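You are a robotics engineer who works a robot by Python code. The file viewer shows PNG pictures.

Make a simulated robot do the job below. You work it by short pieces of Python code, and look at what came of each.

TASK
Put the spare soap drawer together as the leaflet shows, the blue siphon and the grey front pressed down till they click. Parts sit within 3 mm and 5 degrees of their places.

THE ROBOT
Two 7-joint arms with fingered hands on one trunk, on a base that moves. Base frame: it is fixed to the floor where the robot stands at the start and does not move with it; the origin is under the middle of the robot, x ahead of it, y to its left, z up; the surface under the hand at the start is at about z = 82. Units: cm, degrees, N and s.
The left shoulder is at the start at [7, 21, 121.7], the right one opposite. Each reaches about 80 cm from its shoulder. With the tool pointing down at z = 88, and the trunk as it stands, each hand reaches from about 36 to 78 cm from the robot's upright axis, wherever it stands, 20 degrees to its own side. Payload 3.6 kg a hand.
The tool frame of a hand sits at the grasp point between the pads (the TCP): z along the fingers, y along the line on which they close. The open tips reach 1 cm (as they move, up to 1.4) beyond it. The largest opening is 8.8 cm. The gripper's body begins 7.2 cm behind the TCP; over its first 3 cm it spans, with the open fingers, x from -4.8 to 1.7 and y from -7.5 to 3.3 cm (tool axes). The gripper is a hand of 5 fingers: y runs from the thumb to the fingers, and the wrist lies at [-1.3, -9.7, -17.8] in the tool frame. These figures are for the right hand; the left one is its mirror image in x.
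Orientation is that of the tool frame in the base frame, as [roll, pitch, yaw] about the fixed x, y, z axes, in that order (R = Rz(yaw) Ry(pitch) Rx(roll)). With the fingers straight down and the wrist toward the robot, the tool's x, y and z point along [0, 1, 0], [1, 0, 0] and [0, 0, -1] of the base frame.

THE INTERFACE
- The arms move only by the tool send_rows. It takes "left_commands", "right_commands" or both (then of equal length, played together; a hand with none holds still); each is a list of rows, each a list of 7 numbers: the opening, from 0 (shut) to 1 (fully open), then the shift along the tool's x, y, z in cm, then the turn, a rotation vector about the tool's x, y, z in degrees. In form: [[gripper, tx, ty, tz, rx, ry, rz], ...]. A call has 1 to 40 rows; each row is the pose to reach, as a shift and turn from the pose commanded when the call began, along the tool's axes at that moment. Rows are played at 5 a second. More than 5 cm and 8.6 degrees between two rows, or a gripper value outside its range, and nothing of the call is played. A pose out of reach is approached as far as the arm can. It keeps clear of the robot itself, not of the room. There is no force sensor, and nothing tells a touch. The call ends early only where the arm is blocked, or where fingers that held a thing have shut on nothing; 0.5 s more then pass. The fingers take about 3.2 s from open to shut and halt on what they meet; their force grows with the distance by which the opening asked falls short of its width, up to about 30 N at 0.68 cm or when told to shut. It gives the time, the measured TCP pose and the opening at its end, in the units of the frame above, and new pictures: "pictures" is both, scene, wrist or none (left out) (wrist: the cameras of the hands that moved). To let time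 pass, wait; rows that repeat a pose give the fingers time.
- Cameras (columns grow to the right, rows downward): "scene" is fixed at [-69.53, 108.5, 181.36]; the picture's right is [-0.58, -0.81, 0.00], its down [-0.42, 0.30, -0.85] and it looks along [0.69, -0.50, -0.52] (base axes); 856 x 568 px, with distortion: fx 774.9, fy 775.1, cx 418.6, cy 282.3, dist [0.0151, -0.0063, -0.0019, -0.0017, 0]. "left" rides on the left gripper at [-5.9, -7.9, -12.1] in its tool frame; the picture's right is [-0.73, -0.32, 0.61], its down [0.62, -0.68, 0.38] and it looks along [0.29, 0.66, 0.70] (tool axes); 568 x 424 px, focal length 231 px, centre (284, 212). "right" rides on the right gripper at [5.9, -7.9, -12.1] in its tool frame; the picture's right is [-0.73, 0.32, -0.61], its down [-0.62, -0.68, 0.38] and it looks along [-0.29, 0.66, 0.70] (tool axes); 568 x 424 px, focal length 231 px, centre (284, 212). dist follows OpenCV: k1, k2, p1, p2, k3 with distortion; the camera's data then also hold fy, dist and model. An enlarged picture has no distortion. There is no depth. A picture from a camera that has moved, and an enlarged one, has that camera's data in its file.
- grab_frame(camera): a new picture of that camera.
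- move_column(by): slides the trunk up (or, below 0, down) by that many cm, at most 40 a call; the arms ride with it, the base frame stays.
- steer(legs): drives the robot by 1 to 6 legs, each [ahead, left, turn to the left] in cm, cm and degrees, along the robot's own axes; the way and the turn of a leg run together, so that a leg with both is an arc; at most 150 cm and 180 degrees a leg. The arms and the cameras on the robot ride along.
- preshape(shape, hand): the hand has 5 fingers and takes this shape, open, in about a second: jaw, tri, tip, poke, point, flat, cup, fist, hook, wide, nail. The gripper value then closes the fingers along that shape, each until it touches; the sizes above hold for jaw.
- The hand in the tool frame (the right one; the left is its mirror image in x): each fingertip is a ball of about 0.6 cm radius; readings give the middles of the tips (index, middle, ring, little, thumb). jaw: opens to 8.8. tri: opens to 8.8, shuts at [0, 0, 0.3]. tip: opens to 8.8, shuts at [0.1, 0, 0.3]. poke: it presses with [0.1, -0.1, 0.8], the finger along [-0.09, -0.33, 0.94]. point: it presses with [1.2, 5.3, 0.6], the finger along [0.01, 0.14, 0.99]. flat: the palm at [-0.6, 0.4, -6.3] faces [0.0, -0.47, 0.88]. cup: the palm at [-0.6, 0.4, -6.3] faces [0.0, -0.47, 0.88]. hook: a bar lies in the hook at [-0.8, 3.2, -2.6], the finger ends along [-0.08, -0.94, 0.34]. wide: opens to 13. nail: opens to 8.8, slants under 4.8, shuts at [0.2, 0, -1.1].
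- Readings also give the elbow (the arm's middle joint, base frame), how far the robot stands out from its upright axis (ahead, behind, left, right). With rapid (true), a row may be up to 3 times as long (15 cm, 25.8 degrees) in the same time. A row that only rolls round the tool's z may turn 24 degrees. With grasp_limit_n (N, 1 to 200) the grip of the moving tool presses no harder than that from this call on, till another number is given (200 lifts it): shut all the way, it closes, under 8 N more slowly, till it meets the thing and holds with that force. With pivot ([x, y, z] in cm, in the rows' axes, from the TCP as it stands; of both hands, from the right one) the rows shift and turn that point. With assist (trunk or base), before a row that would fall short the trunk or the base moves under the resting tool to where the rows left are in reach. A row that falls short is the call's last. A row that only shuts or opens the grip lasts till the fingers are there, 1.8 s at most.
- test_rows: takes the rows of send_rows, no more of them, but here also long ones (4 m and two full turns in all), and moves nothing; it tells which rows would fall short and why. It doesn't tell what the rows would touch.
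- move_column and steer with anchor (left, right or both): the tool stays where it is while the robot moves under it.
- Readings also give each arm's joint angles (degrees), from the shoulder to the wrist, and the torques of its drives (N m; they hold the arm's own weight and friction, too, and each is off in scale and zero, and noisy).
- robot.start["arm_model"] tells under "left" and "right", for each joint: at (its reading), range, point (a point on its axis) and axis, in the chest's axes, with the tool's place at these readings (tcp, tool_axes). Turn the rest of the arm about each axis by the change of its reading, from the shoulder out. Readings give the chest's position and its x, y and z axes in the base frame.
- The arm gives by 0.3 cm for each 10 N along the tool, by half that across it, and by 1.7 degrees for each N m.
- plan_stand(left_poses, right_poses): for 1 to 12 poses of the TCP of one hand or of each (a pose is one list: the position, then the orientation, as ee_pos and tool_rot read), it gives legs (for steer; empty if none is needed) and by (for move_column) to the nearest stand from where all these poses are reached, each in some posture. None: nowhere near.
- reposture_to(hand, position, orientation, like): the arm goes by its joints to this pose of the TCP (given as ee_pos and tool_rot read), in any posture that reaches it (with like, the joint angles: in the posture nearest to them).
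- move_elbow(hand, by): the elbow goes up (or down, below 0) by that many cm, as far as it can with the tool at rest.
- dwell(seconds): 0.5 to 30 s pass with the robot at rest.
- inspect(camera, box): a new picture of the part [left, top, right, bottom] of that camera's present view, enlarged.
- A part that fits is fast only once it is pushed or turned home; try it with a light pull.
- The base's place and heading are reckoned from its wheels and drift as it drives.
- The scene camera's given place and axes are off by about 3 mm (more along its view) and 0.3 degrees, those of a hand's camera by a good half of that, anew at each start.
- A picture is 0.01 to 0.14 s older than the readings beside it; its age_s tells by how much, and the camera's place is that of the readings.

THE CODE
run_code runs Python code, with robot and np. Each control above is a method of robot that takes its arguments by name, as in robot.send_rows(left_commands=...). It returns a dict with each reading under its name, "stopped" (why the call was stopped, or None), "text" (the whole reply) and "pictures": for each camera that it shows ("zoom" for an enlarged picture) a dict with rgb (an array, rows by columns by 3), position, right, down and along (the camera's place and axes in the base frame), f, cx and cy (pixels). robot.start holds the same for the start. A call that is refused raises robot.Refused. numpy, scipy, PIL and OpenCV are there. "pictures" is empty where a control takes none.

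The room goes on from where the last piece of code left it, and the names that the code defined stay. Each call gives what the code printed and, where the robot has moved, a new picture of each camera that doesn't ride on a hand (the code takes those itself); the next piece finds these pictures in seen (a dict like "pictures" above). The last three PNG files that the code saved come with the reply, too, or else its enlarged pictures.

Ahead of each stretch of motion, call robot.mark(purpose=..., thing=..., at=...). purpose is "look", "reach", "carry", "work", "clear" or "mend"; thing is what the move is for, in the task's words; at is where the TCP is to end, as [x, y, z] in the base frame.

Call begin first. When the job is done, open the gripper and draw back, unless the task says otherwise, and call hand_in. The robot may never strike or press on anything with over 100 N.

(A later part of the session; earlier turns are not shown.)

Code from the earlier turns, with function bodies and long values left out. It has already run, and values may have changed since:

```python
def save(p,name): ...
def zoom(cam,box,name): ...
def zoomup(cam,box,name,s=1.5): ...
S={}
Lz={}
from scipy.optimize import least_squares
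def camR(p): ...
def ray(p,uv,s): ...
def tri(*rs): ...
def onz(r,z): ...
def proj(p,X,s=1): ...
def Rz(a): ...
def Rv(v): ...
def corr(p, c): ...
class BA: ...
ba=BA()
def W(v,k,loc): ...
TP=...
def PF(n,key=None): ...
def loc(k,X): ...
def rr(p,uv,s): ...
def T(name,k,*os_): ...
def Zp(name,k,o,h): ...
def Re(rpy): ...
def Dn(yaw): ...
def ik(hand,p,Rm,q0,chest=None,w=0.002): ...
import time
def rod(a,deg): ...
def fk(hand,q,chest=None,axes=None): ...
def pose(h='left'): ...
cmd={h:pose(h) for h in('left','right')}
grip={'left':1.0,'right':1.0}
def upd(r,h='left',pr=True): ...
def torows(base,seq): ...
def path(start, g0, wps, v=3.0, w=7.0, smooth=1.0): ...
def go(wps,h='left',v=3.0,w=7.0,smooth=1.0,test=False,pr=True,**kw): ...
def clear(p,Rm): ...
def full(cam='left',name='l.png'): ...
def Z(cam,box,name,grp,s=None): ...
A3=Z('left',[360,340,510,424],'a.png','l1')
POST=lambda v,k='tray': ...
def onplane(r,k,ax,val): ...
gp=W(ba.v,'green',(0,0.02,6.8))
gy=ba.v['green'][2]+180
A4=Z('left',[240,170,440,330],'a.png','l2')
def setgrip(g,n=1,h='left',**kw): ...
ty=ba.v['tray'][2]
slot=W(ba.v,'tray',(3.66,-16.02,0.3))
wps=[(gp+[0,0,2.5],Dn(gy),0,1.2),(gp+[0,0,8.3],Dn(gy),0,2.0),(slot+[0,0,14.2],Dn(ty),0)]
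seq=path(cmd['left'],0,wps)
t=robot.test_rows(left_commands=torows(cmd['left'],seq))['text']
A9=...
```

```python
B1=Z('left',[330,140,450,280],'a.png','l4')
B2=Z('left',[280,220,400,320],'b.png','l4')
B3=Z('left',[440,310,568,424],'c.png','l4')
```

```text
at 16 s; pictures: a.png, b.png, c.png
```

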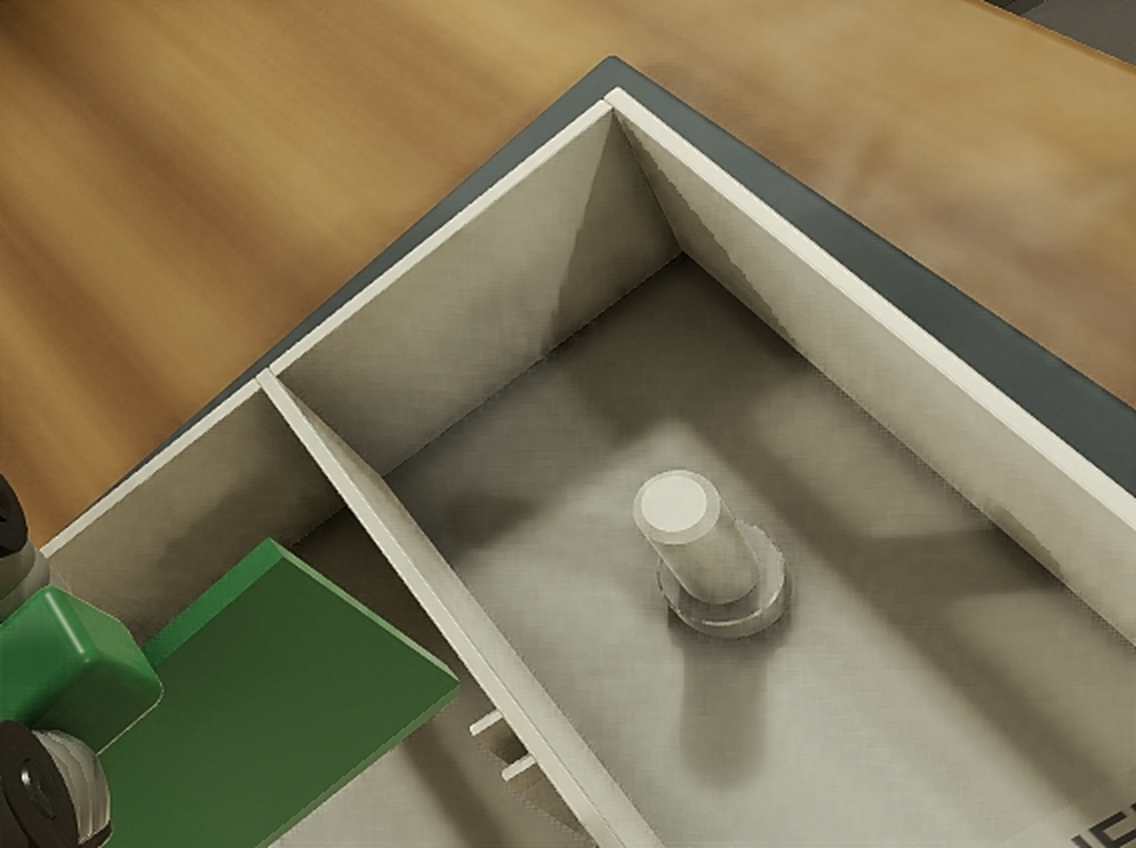

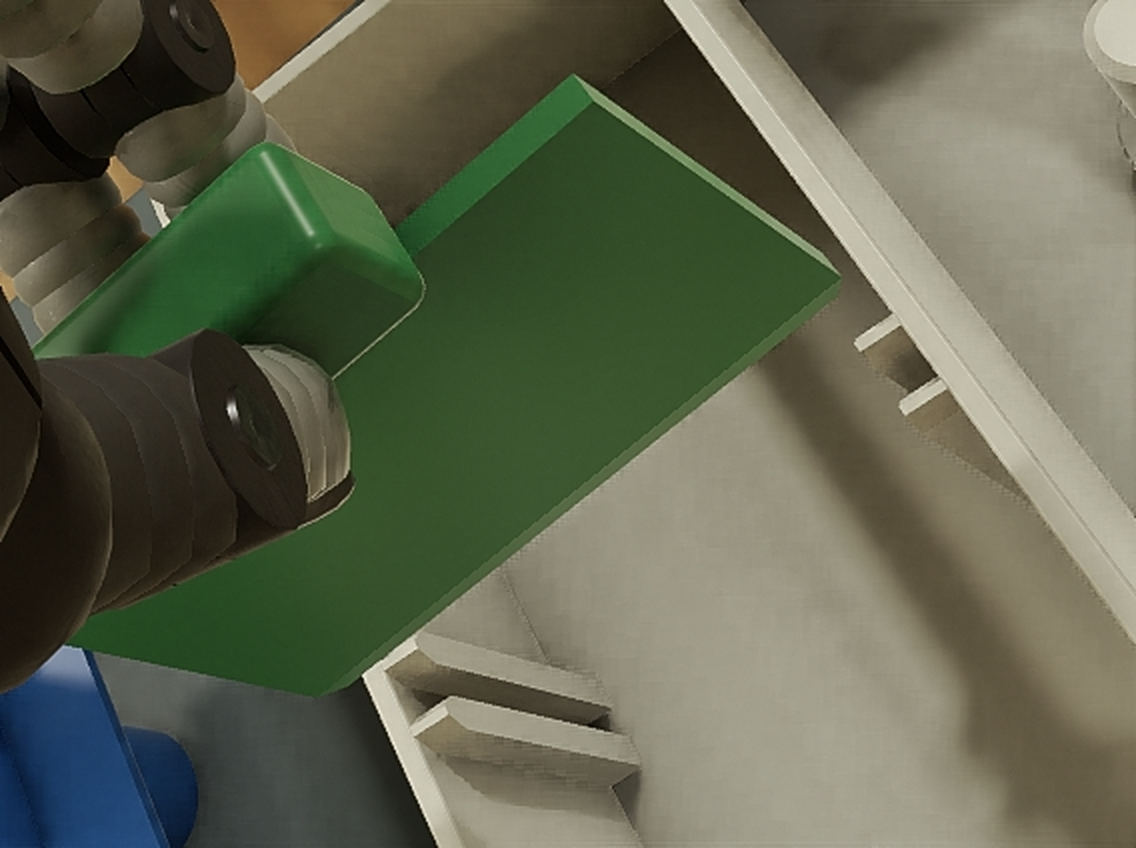

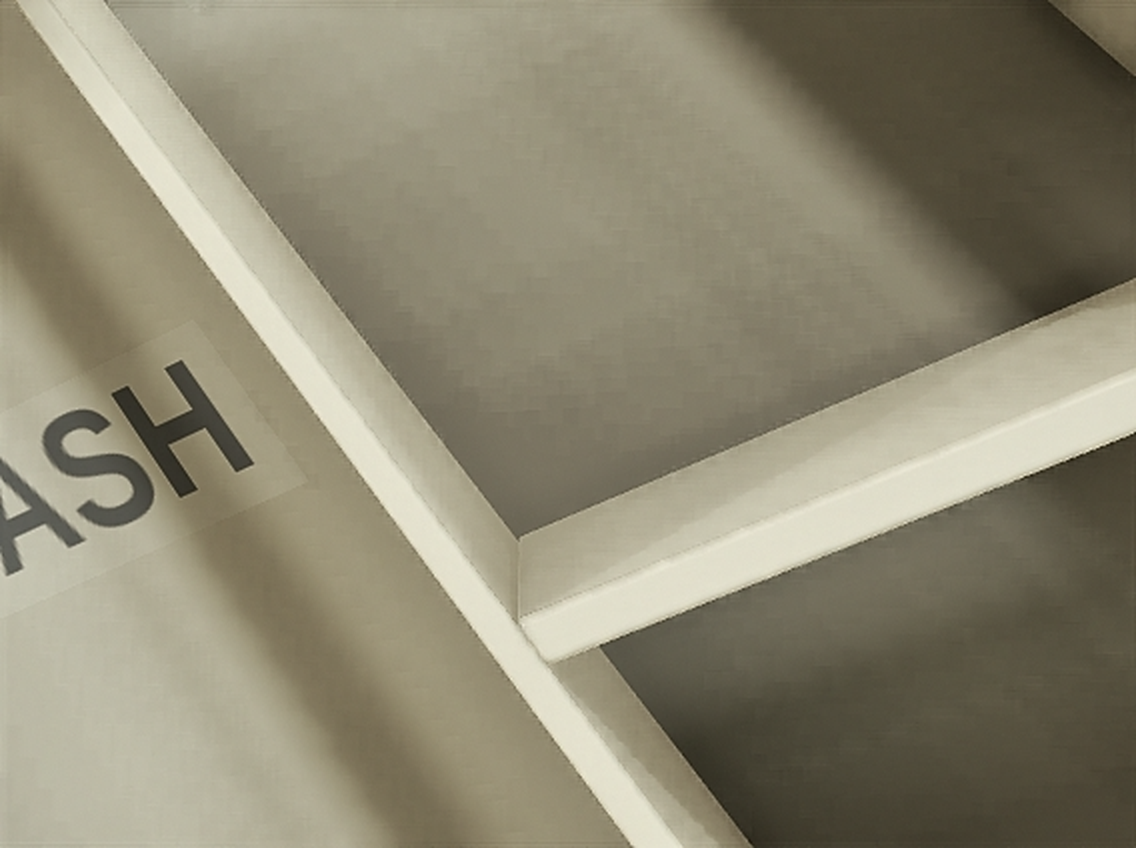

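```python
GS=np.array([.05,.05,.05,.1,.1,.1])
def _g(s,p):
    if p['cam']!='s' and 'g_'+p['grp'] not in s.v: s.add('g_'+p['grp'],np.zeros(6),GS)
BA._g=_g
for k in ba.prior:
    if k.startswith('g_'): ba.prior[k]=(np.zeros(6),GS)
ba.add('rib',[-16.02,0.42,5.5,0.5],np.array([.5,.1,.3,.1])) # y, half gap, h, depth
def RB(side,end,fr,k='tray'):
    def f(v):
        d=v['td'];r=v['rib']
        x=(d[4]/2+(r[3] if end=='in' else 0)) if side=='c' else (d[0]/2-d[4]-(r[3] if end=='in' else 0))
        return W(v,k,(x,r[0]+fr*r[1],r[2]))
    return f
TP['Tc']=lambda d:(0,-d[1],d[2]); TP['T4f']=lambda d:(-d[0]/2+d[4],-d[1]+d[4],d[4]); TP['Tinr']=lambda d:(-d[4]/2,-d[3]-d[4],d[2]); TP['Tinrf']=lambda d:(-d[4]/2,-d[3]-d[4],d[4])
for a,p,uv,sc_ in [(('c','in',-1),B2,(857,346),2),(('c','in',1),B2,(903,408),2),(('o','w',1),B2,(413,732),2),(('o','w',-1),B2,(387,669),2),(('c','w',-1),B2,(897,318),2),(('c','w',1),B2,(943,382),2),
  (('c','in',1),Lz['rear'],(483,530),2),(('c','in',-1),Lz['rear'],(518,498),2),(('o','w',1),Lz['rear'],(170,354),2),(('o','w',-1),Lz['rear'],(198,326),2),
  (('o','w',1),S['rear'],(279,241),1.5),(('o','w',-1),S['rear'],(306,225),1.5),(('c','in',1),S['rear'],(513,367),1.5),(('c','in',-1),S['rear'],(541,350),1.5)]:
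    ba.pt('rib'+str(a),RB(*a),p,uv,sc_)
for k,p,uv,sc_ in [('T4',B1,(618,87),2),('Tc',B1,(262,373),2),('T4f',B1,(683,252),2),('Tin',B3,(551,664),2),('Tinr',B3,(519,621),2),('Tinrf',B3,(519,537),2),('Tc',Lz['rear'],(893,205),2),('Tc',S['rear'],(815,213),1.5)]:
    ba.pt(k,PF(k),p,uv,sc_)
ba.pt('post',POST,B1,(675,503),2)
def H(v,k,l): # held pose: pos3, yaw, tilt rotvec xy
    h=v[k]; return h[:3]+HR(h)@np.array(l,float)
def HR(h): return Rz(h[3])@Rv([h[4],h[5],0])
ba.add('gch',[0.3,0.15,0.08],np.array([.15,.1,.05]))
_n=[0]
def lineobs(name,f,p,uv,sc_,init,sig=2):
    _n[0]+=1; k='u%d'%_n[0]; ba.add(k,init,20); ba.pt(name,lambda v:f(v,v[k][0]),p,uv,sc_,sig)
def GH(k,sx,sy,lev):
    def f(v):
        d=v['gd'];c=v['gch']
        l={'top':(sx*d[0]/2,sy*d[2]/2,d[1]),'ch':(sx*d[0]/2,sy*d[2]/2,c[0]),'bot':(sx*(d[0]/2-c[1]),sy*(d[2]/2-c[2]),0)}[lev]
        return H(v,k,l)
    return f
ba.add('gh',list(pose()[0]-[0,0,6.75])+[190.4,0,0])
for a,p,uv,sc_,sg in [((1,-1,'top'),B2,(596,99),2,2),((1,1,'top'),B2,(574,74),2,2),((1,-1,'ch'),B2,(841,276),2,2),((-1,-1,'ch'),B2,(313,697),2,3),((-1,-1,'bot'),B2,(338,690),2,4),((1,-1,'bot'),B2,(837,296),2,4),
   ((1,-1,'ch'),A9,(800,545),1.5,2),((1,1,'ch'),A9,(809,540),1.5,2),((1,-1,'bot'),A9,(795,557),1.5,2)]:
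    ba.pt('gh'+str(a),GH('gh',*a),p,uv,sc_,sg)
lineobs('far edge',lambda v,u:H(v,'gh',(-v['gd'][0]/2,-v['gd'][2]/2,u)),B2,(66,643),2,4)
lineobs('near edge',lambda v,u:H(v,'gh',(v['gd'][0]/2,v['gd'][2]/2,u)),A9,(809.5,345),1.5,4)
lineobs('bot edge',lambda v,u:H(v,'gh',(u,-v['gd'][2]/2+v['gch'][2],0)),A9,(597,469),1.5,-2)
t0=time.time();ba.solve(show=['cam_l','cam_s','z0','tray','td','rib','gd','gch','gh','post','g_l4']);print(time.time()-t0)
for sx in(1,-1):
    for z in (0,5.6): print(sx,z,loc('tray',H(ba.v,'gh',(sx*ba.v['gd'][0]/2,0,z))))
```

```text
res Tin2 l0 [ 3.56 -2.2 ]
  res F3b s0 [ 3.45 -5.19]
  res F4b l0 [ 3.56 -0.61]
  res T3 l0 [-3.29  0.35]
  res rib('o', 'w', -1) l4 [-3.25 -2.7 ]
  res gh(-1, -1, 'bot') l4 [ 2.85 -2.33]
  res gh(1, -1, 'bot') l4 [ 1.97 -2.35]
rms 0.49878545664178314
cam_s [-0.3   0.16 -0.21  0.09 -0.13  0.01] +- [0.24 0.23 0.34 0.08 0.08 0.1 ]
cam_l [-0.06 -0.11  0.01 -0.01  0.03  0.  ] +- [0.1  0.07 0.1  0.1  0.1  0.1 ]
z0 [82.65] +- [0.16]
tray [35.96 42.66 10.56] +- [0.06 0.06 0.11]
td [15.   24.04  5.45  5.91  0.3 ] +- [0.04 0.06 0.04 0.03 0.01]
gd [6.96 5.59 0.29] +- [0.02 0.06 0.01]
post [ -3.69 -18.04   4.4 ] +- [0.02 0.06 0.07]
rib [-16.05   0.4    5.49   0.5 ] +- [0.04 0.01 0.04 0.02]
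g_l4 [-0.05 -0.04 -0.04  0.06 -0.01  0.03] +- [0.05 0.05 0.05 0.09 0.09 0.08]
gch [0.39 0.16 0.05] +- [0.05 0.03 0.03]
gh [ 42.37  27.54  90.25 194.2   -0.86  -0.75] +- [0.06 0.06 0.16 0.25 0.44 0.25]
6.00389552116394
1 0 [  0.05 -16.26   7.64]
1 5.6 [  0.13 -16.33  13.24]
-1 0 [  7.   -15.81   7.55]
-1 5.6 [  7.08 -15.89  13.15]
at 16 s; pictures: none, as the robot has not moved
```

```python
def target_for(hkey,p_des,R_des,h='left',ref=None):
    hv=ba.v[hkey]; dR=R_des@HR(hv).T; pa,c=ref or (pose(h)[0],cmd[h])
    pn=p_des+dR@(pa-hv[:3]); return c[0]+(pn-pa),dR@c[1]
p,Rm=target_for('gh',W(ba.v,'tray',(3.675,-16.05,5.8)),Rz(ba.v['tray'][2]+180))
print(p-cmd['left'][0])
r=go([(p,Rm,0)],v=1,w=2)
C1=Z('left',[280,220,400,320],'a.png','l5')
C2=Z('left',[330,130,460,290],'b.png','l5')
C3=Z('scene',[390,275,470,345],'c.png','s0')
```

```text
[ 0.03  0.08 -1.79]
t 17.4 stop None | pos [42.54, 27.47, 95.33] rot [179.1, -0.6, 7.1] w 0.55 
 q [78.7, 76.9, -93.0, 108.7, 117.2, -55.9, -64.7] tq [8.49, 1.68, 5.88, 0.25, 0.34, 0.16, 0.01] chest [0.35, 0.21, 121.79] 
 tips [[-0.83, 0.99, 0.3], [0.71, 0.86, 0.26], [2.13, -0.37, -5.57], [3.08, -0.5, -5.93], [0.02, -1.1, 0.21]]
at 17 s; pictures: scene, a.png, b.png, c.png
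```

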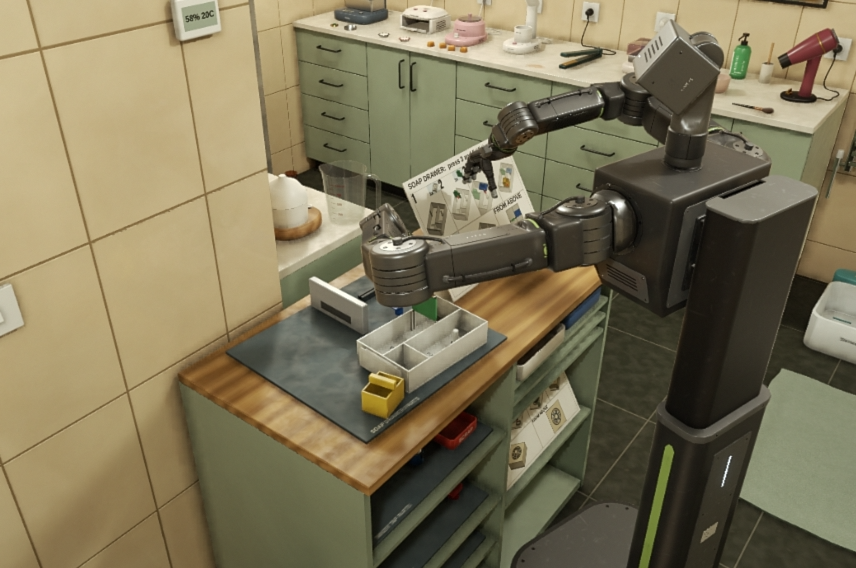

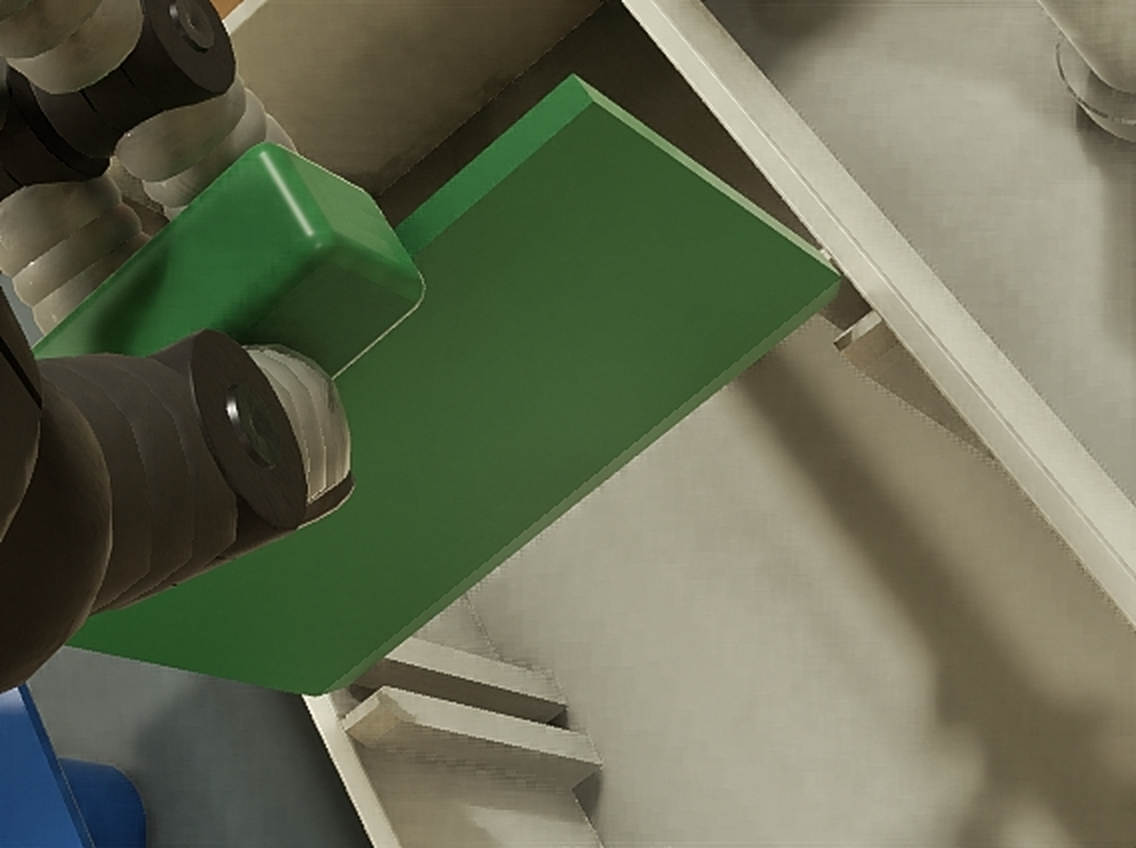

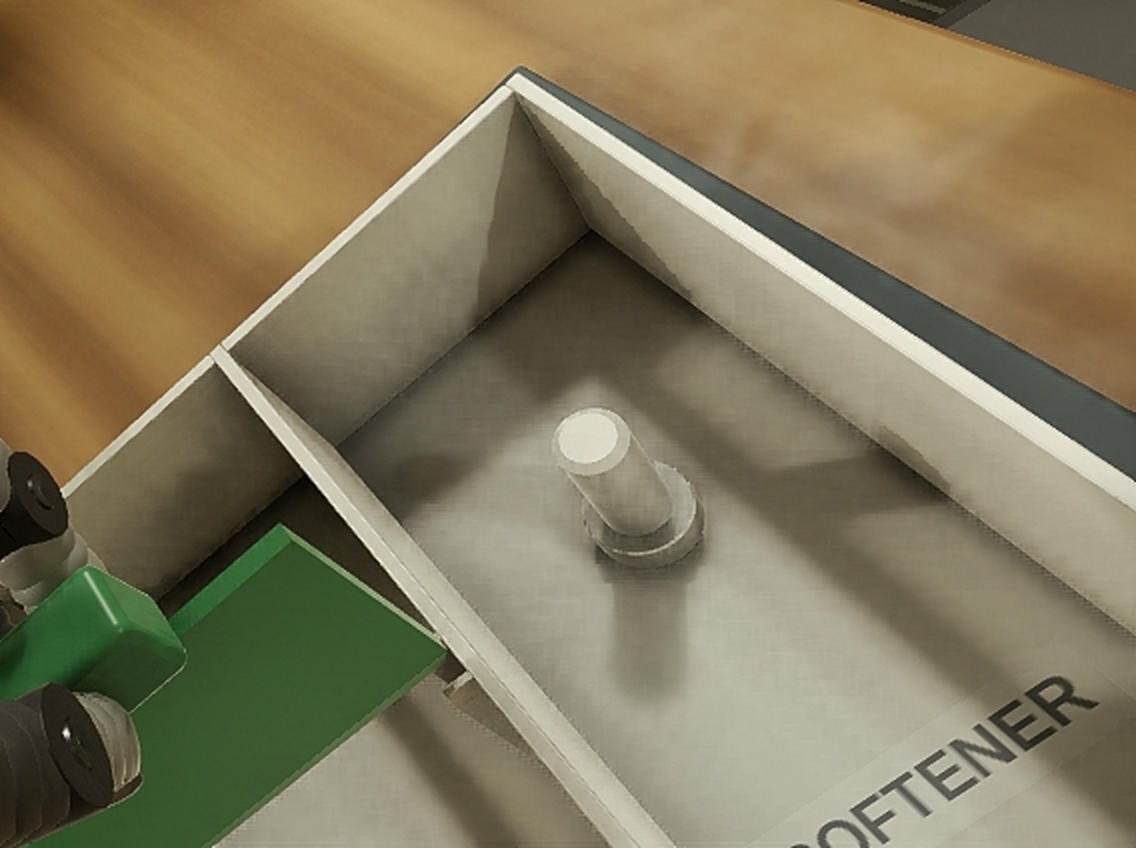

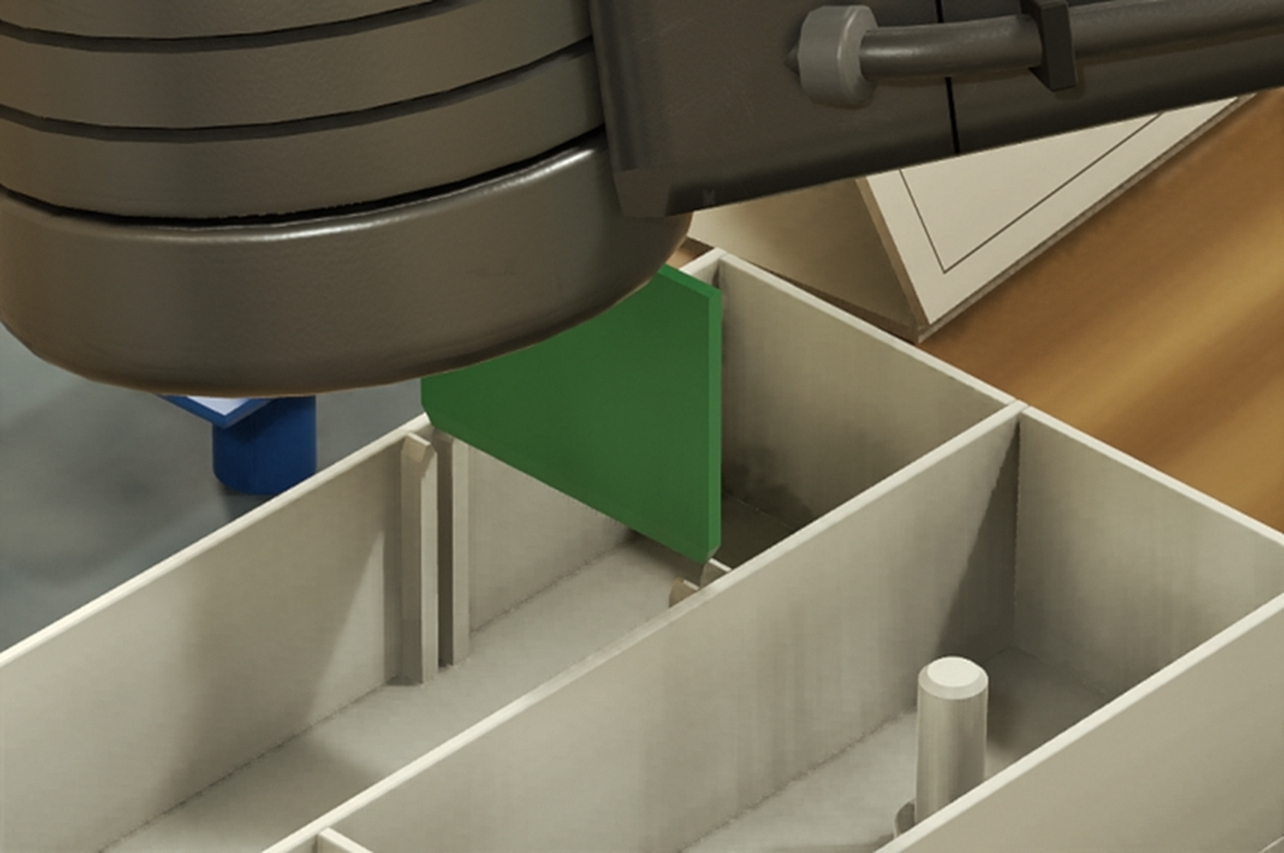

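```python
def solve(s,show=True,thr=3.5,free=None,last=None):
    ks=[k for k in s.v if free is None or k in free or (k[0]=='u' and k[1:].isdigit() and int(k[1:])>s.ufix)]
    idx=np.cumsum([0]+[len(s.v[k]) for k in ks]); allobs=s.obs
    if last is not None: s.obs=s.obs[last:]
    un=lambda x:{**s.v,**{k:x[idx[i]:idx[i+1]] for i,k in enumerate(ks)}}
    try:
        o=least_squares(lambda x:s.res(un(x)),np.concatenate([s.v[k] for k in ks]),loss='soft_l1',f_scale=2)
        s.sd=un(np.sqrt(np.diag(np.linalg.pinv(o.jac.T@o.jac)))); s.v=un(o.x)
        r=s.res(s.v)
        for i,ob in enumerate(s.obs):
            e=r[2*i:2*i+2]*ob[5]
            if np.linalg.norm(e)>thr: print('  res',ob[0],ob[2]['grp'],e)
        print('rms',np.sqrt(np.mean(r[:2*len(s.obs)]**2)))
        for k in ks:
            if show is True or k in show: print(k,s.v[k],'+-',s.sd[k])
    finally: s.obs=allobs
BA.solve=solve; ba.ufix=0
ba.add('gh2',list(W(ba.v,'tray',(3.675,-16.05,5.8)))+[190.5,0,0])
for a,p,uv,sc_,sg in [((1,-1,'top'),C1,(596,99),2,2),((1,1,'top'),C1,(574,74),2,2),((1,-1,'ch'),C1,(841,276),2,2),((-1,-1,'ch'),C1,(313,697),2,3),((-1,-1,'bot'),C1,(338,690),2,4),((1,-1,'bot'),C1,(837,296),2,4),
   ((1,-1,'ch'),C3,(709,549),1.5,2),((1,1,'ch'),C3,(721,543),1.5,2),((1,-1,'bot'),C3,(702,564),1.5,2),((1,-1,'top'),C3,(709,297),1.5,2),((1,1,'top'),C3,(721,291),1.5,2),((-1,-1,'ch'),C3,(421,404),1.5,2),((-1,-1,'bot'),C3,(431,424),1.5,2)]:
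    ba.pt('gh2'+str(a),GH('gh2',*a),p,uv,sc_,sg)
for a,p,uv,sc_ in [(('c','in',1),C1,(837,346),2),(('c','w',1),C1,(878,314),2),(('o','w',1),C1,(344,726),2)]:
    ba.pt('rib'+str(a),RB(*a),p,uv,sc_)
for k,p,uv,sc_ in [('T4',C2,(519,73),2),('Tc',C2,(215,349),2),('T4f',C2,(592,230),2),('Tc',C3,(1022,403),1.5),('T3',C3,(718,247),1.5)]:
    ba.pt(k,PF(k),p,uv,sc_)
ba.pt('post',POST,C2,(588,438),2); ba.pt('post',POST,C3,(954,671),1.5)
ba.solve(show=['cam_l','z0','tray','td','rib','gd','gch','gh2','post'])
for sx in(1,-1):
    for z in (0,5.6): print(sx,z,loc('tray',H(ba.v,'gh2',(sx*ba.v['gd'][0]/2,0,z))))
```

```text
res Tin2 l0 [ 3.6  -2.19]
  res F3b s0 [ 3.58 -5.09]
  res F4b l0 [ 3.5  -0.56]
  res rib('o', 'w', -1) l4 [-3.36 -2.65]
  res gh(-1, -1, 'bot') l4 [ 3.97 -2.78]
  res gh2(-1, -1, 'bot') l5 [ 4.71 -1.21]
rms 0.48504302518051884
cam_l [-0.06 -0.13  0.02  0.    0.05 -0.02] +- [0.09 0.07 0.1  0.1  0.09 0.1 ]
z0 [82.67] +- [0.16]
tray [35.99 42.64 10.53] +- [0.05 0.05 0.11]
td [15.   24.04  5.44  5.91  0.3 ] +- [0.04 0.06 0.03 0.03 0.01]
gd [6.95 5.6  0.29] +- [0.02 0.04 0.01]
post [ -3.68 -18.04   4.38] +- [0.02 0.05 0.05]
rib [-16.05   0.4    5.49   0.5 ] +- [0.04 0.01 0.04 0.01]
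gch [0.38 0.17 0.04] +- [0.03 0.02 0.02]
gh2 [ 42.44  27.58  88.46 190.99   0.28  -0.45] +- [0.05 0.05 0.16 0.26 0.36 0.22]
1 0 [  0.12 -16.01   5.82]
1 5.6 [  0.16 -15.98  11.42]
-1 0 [  7.07 -15.96   5.76]
-1 5.6 [  7.11 -15.93  11.36]
at 17 s; pictures: none, as the robot has not moved
```

```python
ref=(pose()[0],cmd['left'])
Rd=Rz(ba.v['tray'][2]+180)
tg=lambda z:target_for('gh2',W(ba.v,'tray',(3.675,-16.05,z)),Rd,ref=ref)
r=go([(*tg(5.6),0,0.25),(*tg(4.2),0,0.45)],w=2,smooth=0.7)
C4=Z('left',[280,220,400,320],'a.png','l6')
C5=Z('scene',[390,275,470,345],'c.png','s0')
```

```text
t 19.0 stop None | pos [42.44, 27.41, 93.7] rot [179.7, -1.1, 6.1] w 0.55 
 q [80.2, 75.9, -97.0, 108.2, 116.7, -53.8, -66.3] tq [8.55, 1.31, 5.79, 0.54, 0.26, 0.19, 0.0] chest [0.36, 0.21, 121.79] 
 tips [[-0.83, 0.99, 0.3], [0.71, 0.86, 0.26], [2.13, -0.37, -5.57], [3.08, -0.5, -5.93], [0.02, -1.1, 0.21]]
at 19 s; pictures: scene, a.png, c.png
```

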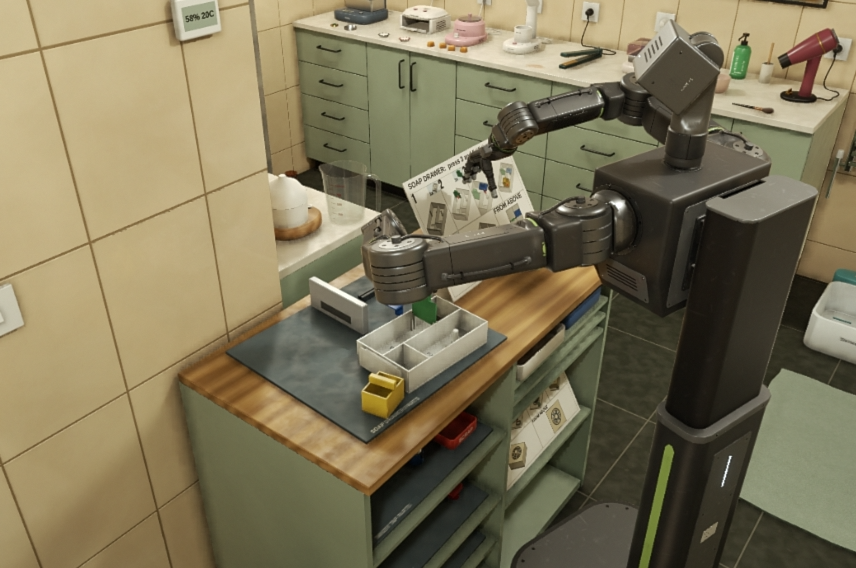

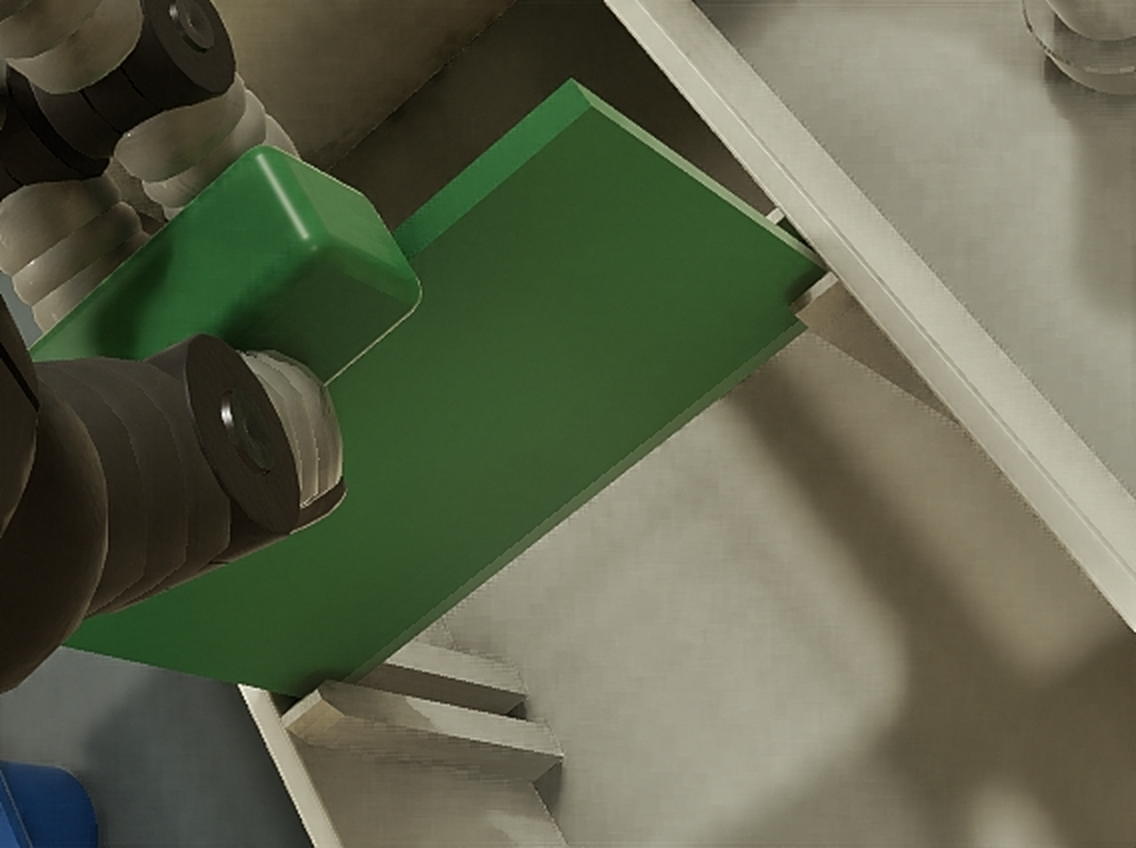

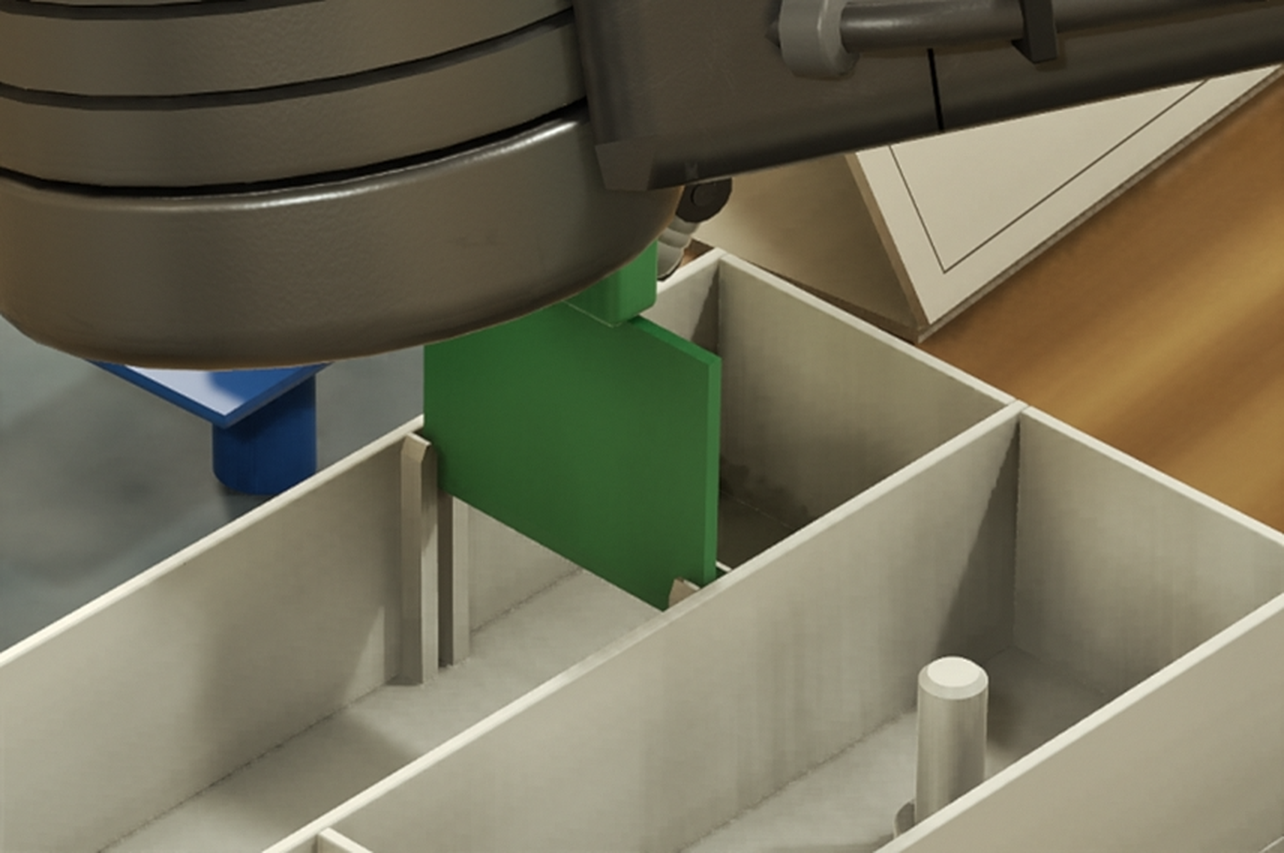

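```python
tg=lambda z:target_for('gh2',W(ba.v,'tray',(3.73,-16.05,z)),Rd,ref=ref)
r=go([(*tg(1.0),0,0.7),(*tg(0.25),0,0.35)],w=2,smooth=0.7)
print(cmd['left'][0])
C6=Z('left',[280,200,400,320],'a.png','l7')
C7=Z('scene',[390,275,470,345],'c.png','s0')
for z in (5.9,): print(proj(ba.cam(C7),W(ba.v,'tray',(0.2,-15.9,z)),1.5))
```

```text
t 21.0 stop None | pos [42.56, 27.49, 89.9] rot [179.7, -1.2, 6.2] w 0.55 
 q [75.1, 73.6, -98.0, 105.0, 116.4, -49.3, -70.2] tq [8.23, 1.56, 5.33, 0.96, 0.31, 0.12, 0.0] chest [0.36, 0.23, 121.8] 
 tips [[-0.83, 0.99, 0.3], [0.71, 0.86, 0.26], [2.13, -0.37, -5.57], [3.08, -0.5, -5.93], [0.02, -1.1, 0.21]]
[42.53 27.51 89.94]
[[707.03 561.9 ]]
at 21 s; pictures: scene, a.png, c.png
```

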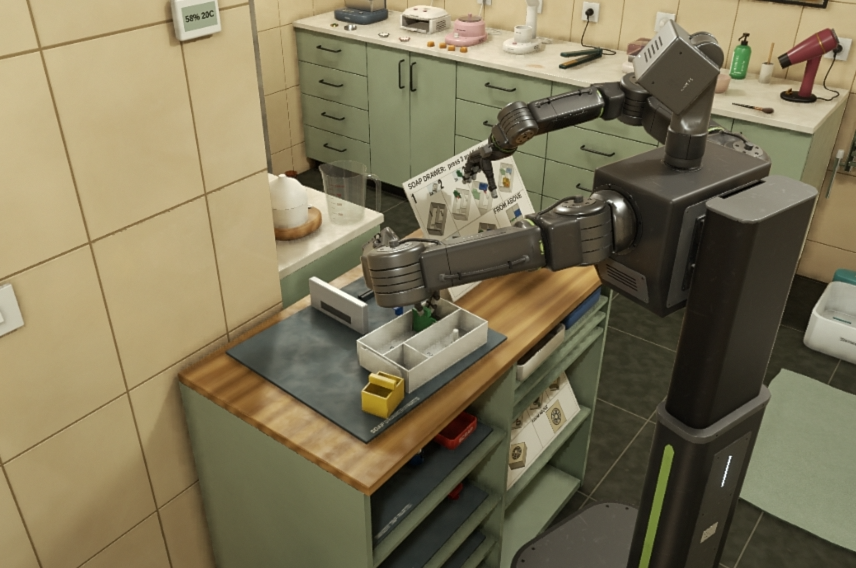

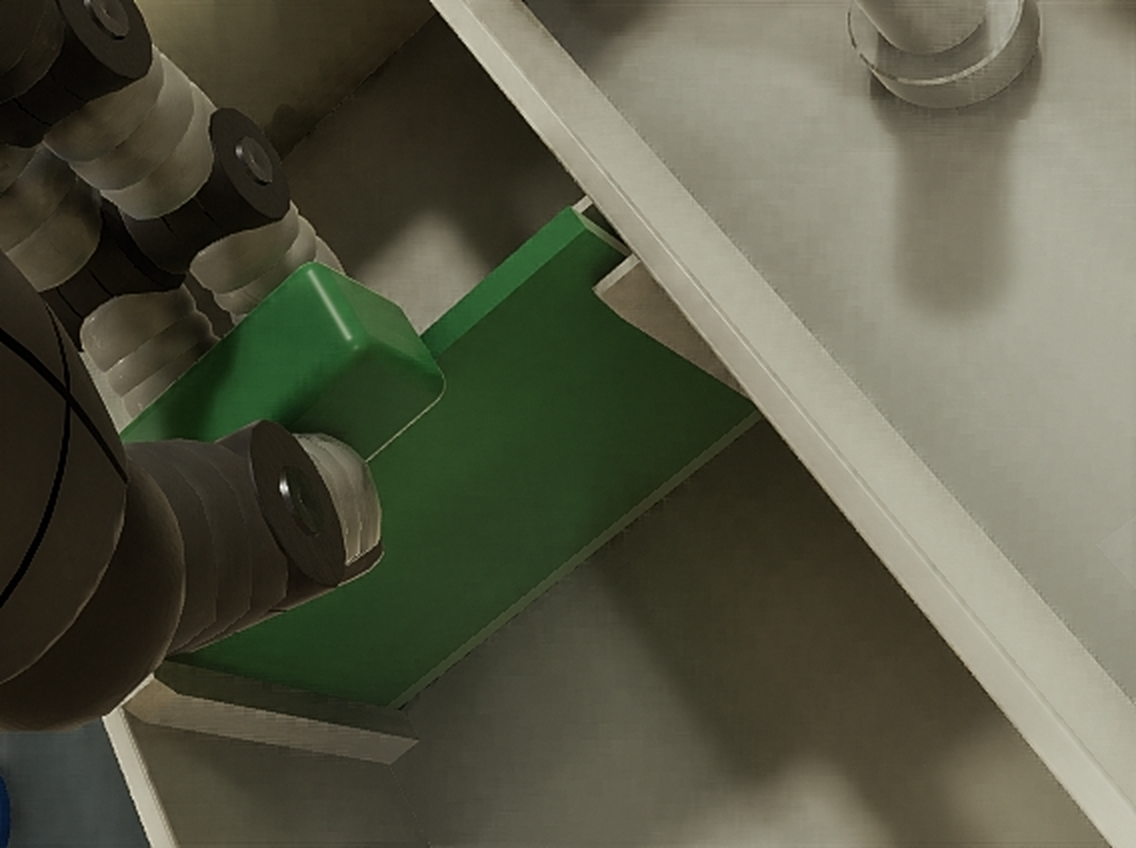

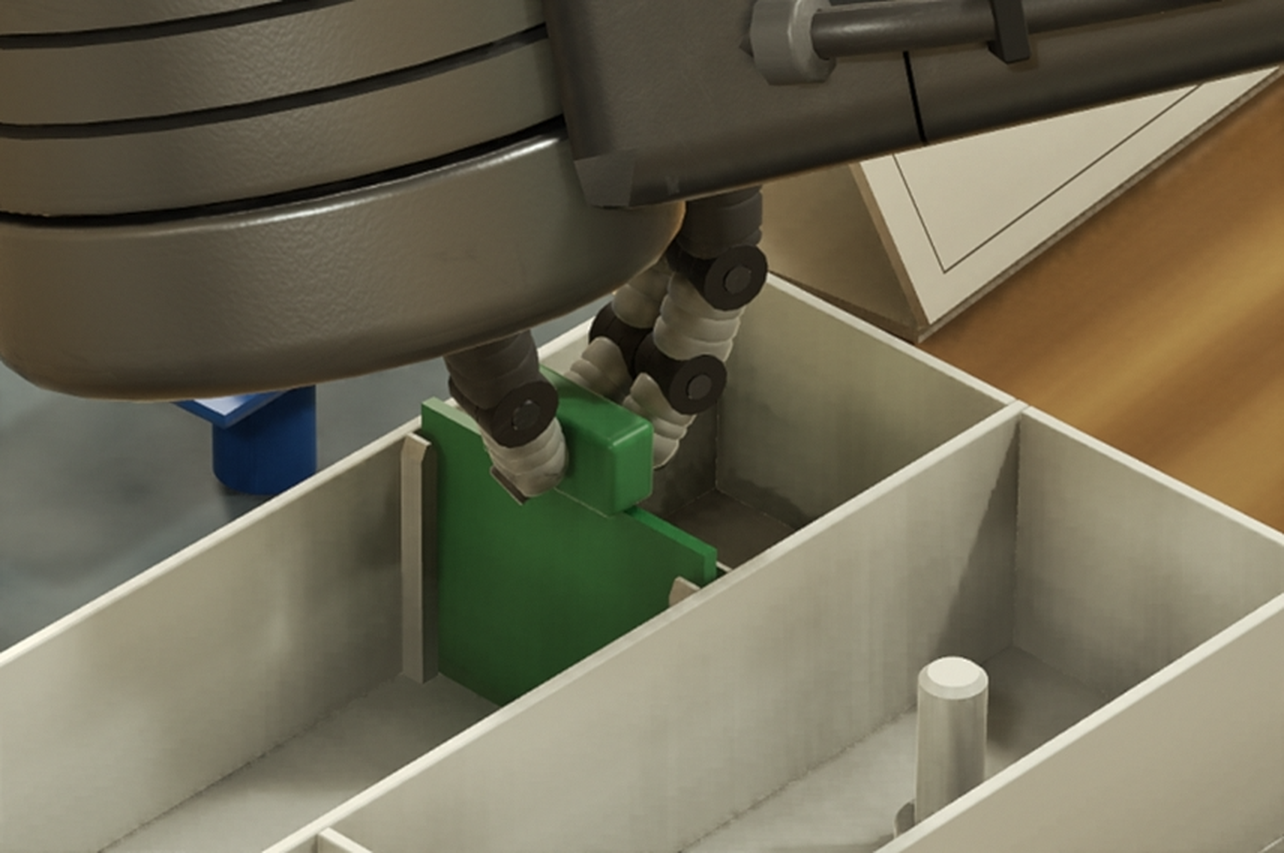

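```python
T('rib bottom','tray',(C7,(425,683),1.5),(C6,(391,765),2))
T('rib bottom','tray',(C3,(425,683),1.5),(C1,(573,790),2))
T('rib top c in','tray',(C7,(677,577),1.5),(C6,(596,290),2))
T('plate top','tray',(C7,(705,553),1.5),(C6,(585,228),2))
print(onplane(rr(C7,(425,683),1.5),'tray',0,6.7),onplane(rr(C7,(440,673),1.5),'tray',1,-15.95),onplane(rr(C7,(500,705),1.5),'tray',1,-15.95),onplane(rr(C7,(421,402),1.5),'tray',1,-15.9),onplane(rr(C7,(705,553),1.5),'tray',1,-15.9))
```

```text
rib bottom [  7.05 -15.53   0.22] [0.21, 0.21]
rib bottom [  7.15 -15.64   0.11] [0.21, 0.21]
rib top c in [  0.54 -15.51   5.62] [0.01, 0.01]
plate top [  0.17 -15.79   6.15] [0.01, 0.01]
[  6.7  -15.48   0.39] [  6.78 -15.95   0.33] [  5.27 -15.95   0.36] [  7.17 -15.9    6.07] [  0.25 -15.9    6.06]
at 21 s; pictures: none, as the robot has not moved
```

```python
p0,R0=cmd['left']
robot.mark(purpose='clear',thing='green divider',at=list(map(float,p0+[0,0,3])))
setgrip(0.3,1)
bp=W(ba.v,'blue',(0,0,5.05)); by=ba.v['blue'][2]+180; print(bp,by,ba.v['bd'])
robot.mark(purpose='reach',thing='blue siphon',at=list(map(float,bp)))
wps=[(p0+[0,0,3.5],R0,0.35,1.5),(bp+[0,0,5.2],Dn(by),0.38),(bp+[0,0,2.5],Dn(by),0.38,1.2),(bp,Dn(by),0.32,0.9)]
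t=robot.test_rows(left_commands=torows(cmd['left'],path(cmd['left'],grip['left'],wps)))['text']; print(t)
if 'would fall short' not in t:
    r=go(wps)
    D1=Z('left',[240,170,440,350],'a.png','l8')
    D2=Z('scene',[365,265,455,345],'b.png','s0')
```

```text
t 22.8 stop None | pos [42.53, 27.46, 89.89] rot [179.6, -1.2, 6.0] w 2.45 
 q [75.0, 73.6, -98.0, 105.0, 116.4, -49.2, -70.3] tq [9.3, 2.77, 5.7, 0.71, 0.27, 0.09, 0.05] chest [0.36, 0.21, 121.79] 
 tips [[-0.69, 1.87, 0.25], [0.71, 1.92, 0.27], [2.04, -0.45, -4.81], [3.1, -0.74, -5.31], [0.01, -2.05, 0.24]]
[53.4  26.7  87.72] 103.121319590918 [6.83 4.41 3.79]
every row is in reach
left fingertips at the last pose, as now bent (base frame): [[55.6, 26.4, 87.3], [55.2, 27.7, 87.3], [52.6, 28.5, 92.4], [52.2, 29.5, 92.9], [51.6, 26.2, 87.3]]
t 28.1 stop None | pos [53.57, 26.5, 87.6] rot [179.8, 0.1, 103.1] w 2.78 
 q [72.3, 58.1, -97.8, 107.5, 34.2, -60.7, 82.5] tq [11.16, 1.93, 5.72, 0.71, -0.52, 0.05, 0.09] chest [0.4, 0.17, 121.78] 
 tips [[-0.72, 1.96, 0.25], [0.72, 2.0, 0.41], [2.08, -0.61, -4.62], [3.08, -0.75, -5.15], [0.02, -2.06, 0.28]]
at 28 s; pictures: scene, a.png, b.png
```

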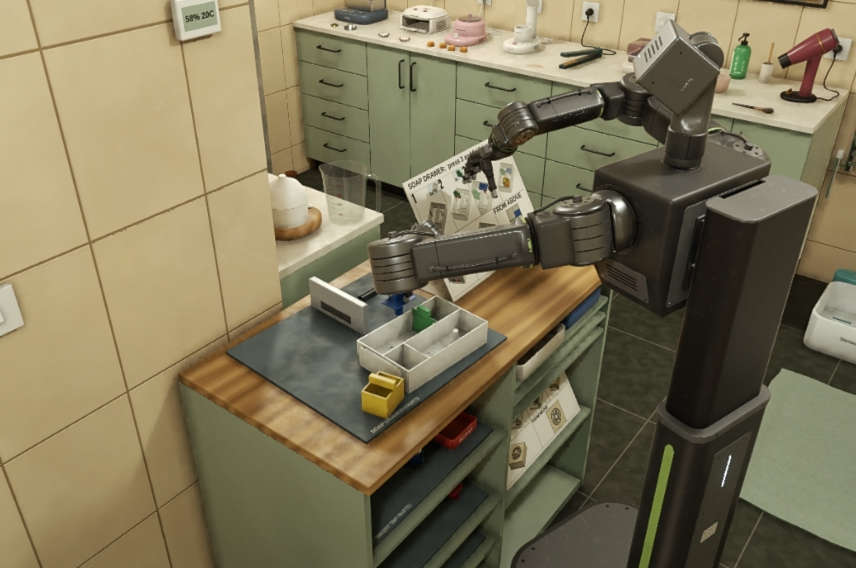

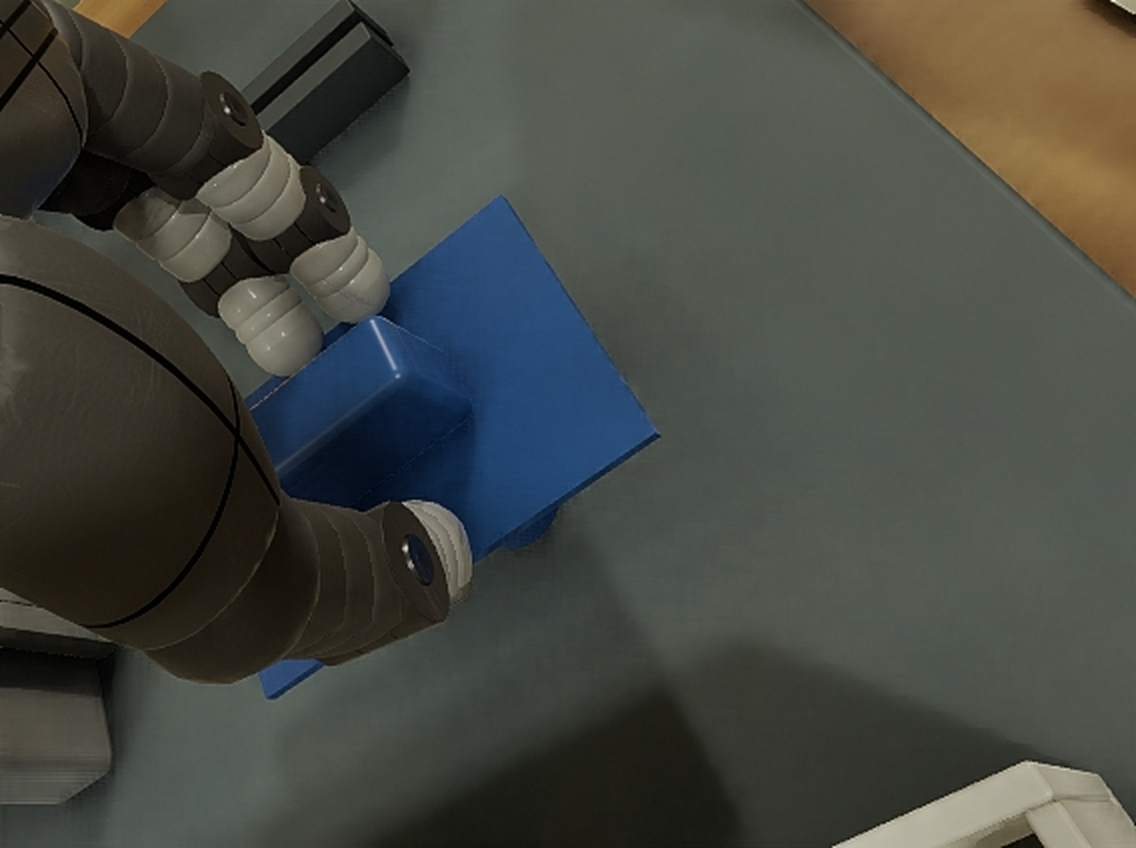

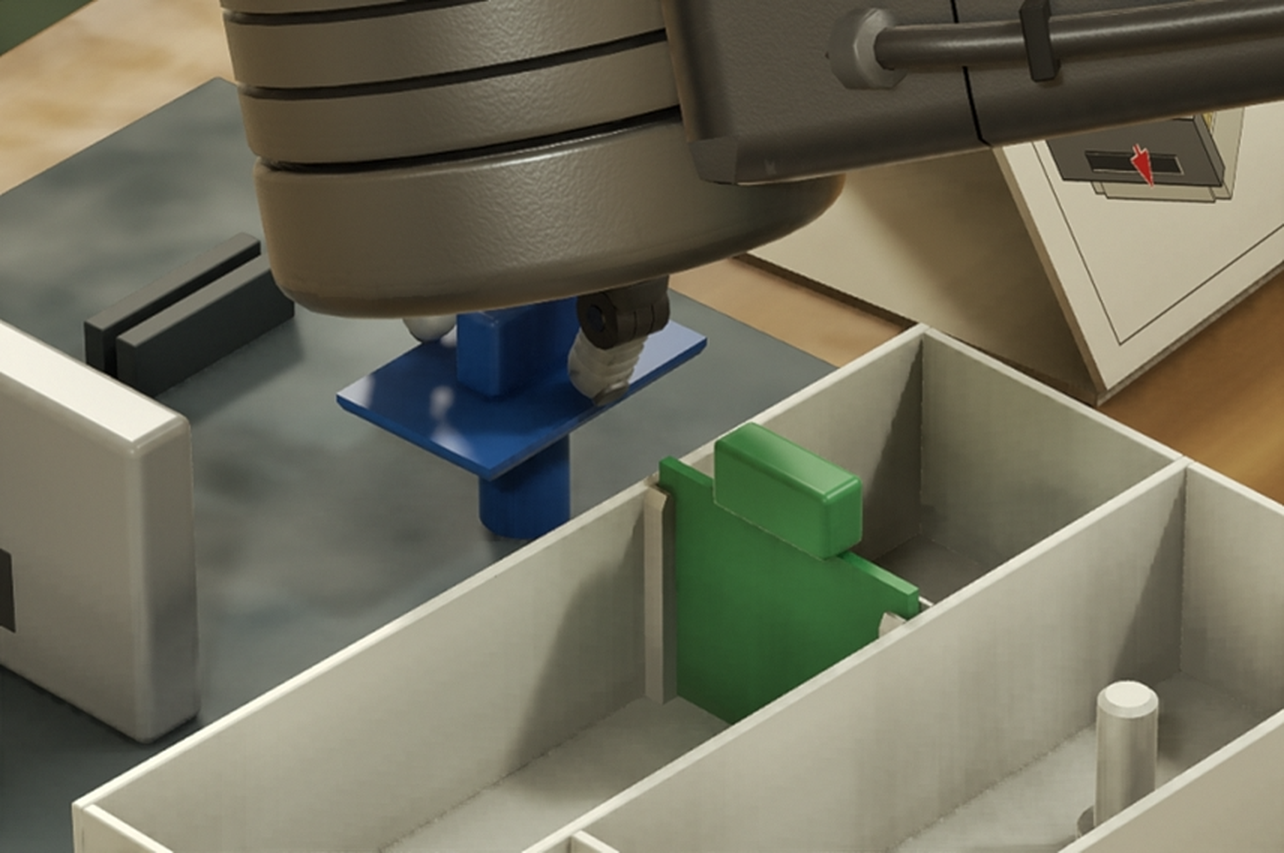

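```python
n0=len(ba.obs)
for k,p,uv,sc_ in [('B4',D1,(501,195),2),('B3',D1,(656,431),2),('B2',D1,(266,697),2),('T3',D1,(1027,761),2)]:
    print(k,proj(ba.cam(p),PF(k)(ba.v),sc_)-uv); ba.pt(k,PF(k),p,uv,sc_)
ba.solve(show=['cam_l','z0','tray','blue','bd','post','g_l8'])
def truetool(p):
    # tool pose after the per-picture correction
    a=corr(p,ba.v['cam_l']); b=ba.cam(p); D=camR(b)@camR(a).T
    return b['position']+D@(p['tool'][0]-a['position']), D@p['tool'][1]
tp,tR=truetool(D1); print(tp, tR.T@(W(ba.v,'blue',(0,0,4.75))-tp))
```

```text
B4 [[0.34 3.83]]
B3 [[-1.09  5.57]]
B2 [[0.92 3.79]]
T3 [[-1.89 -0.79]]
  res Tin2 l0 [ 3.68 -2.3 ]
  res F3b s0 [ 3.59 -5.15]
  res F4b l0 [ 3.48 -0.49]
  res rib('o', 'w', -1) l4 [-3.44 -2.71]
  res gh(-1, -1, 'bot') l4 [ 3.84 -2.71]
  res gh2(-1, -1, 'bot') l5 [ 4.49 -1.04]
rms 0.4829546234236101
cam_l [-0.07 -0.13  0.02  0.01  0.06 -0.03] +- [0.09 0.07 0.1  0.09 0.09 0.1 ]
z0 [82.71] +- [0.15]
tray [36.   42.62 10.52] +- [0.05 0.05 0.1 ]
blue [ 53.41  26.69 -76.84] +- [0.04 0.04 0.15]
bd [6.83 4.4  3.77] +- [0.02 0.02 0.04]
post [ -3.68 -18.02   4.38] +- [0.02 0.05 0.05]
g_l8 [ 0.    0.02  0.02 -0.04  0.   -0.01] +- [0.04 0.04 0.04 0.09 0.09 0.09]
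[53.55 26.52 87.57] [ 0.19 -0.1   0.11]
at 28 s; pictures: none, as the robot has not moved
```

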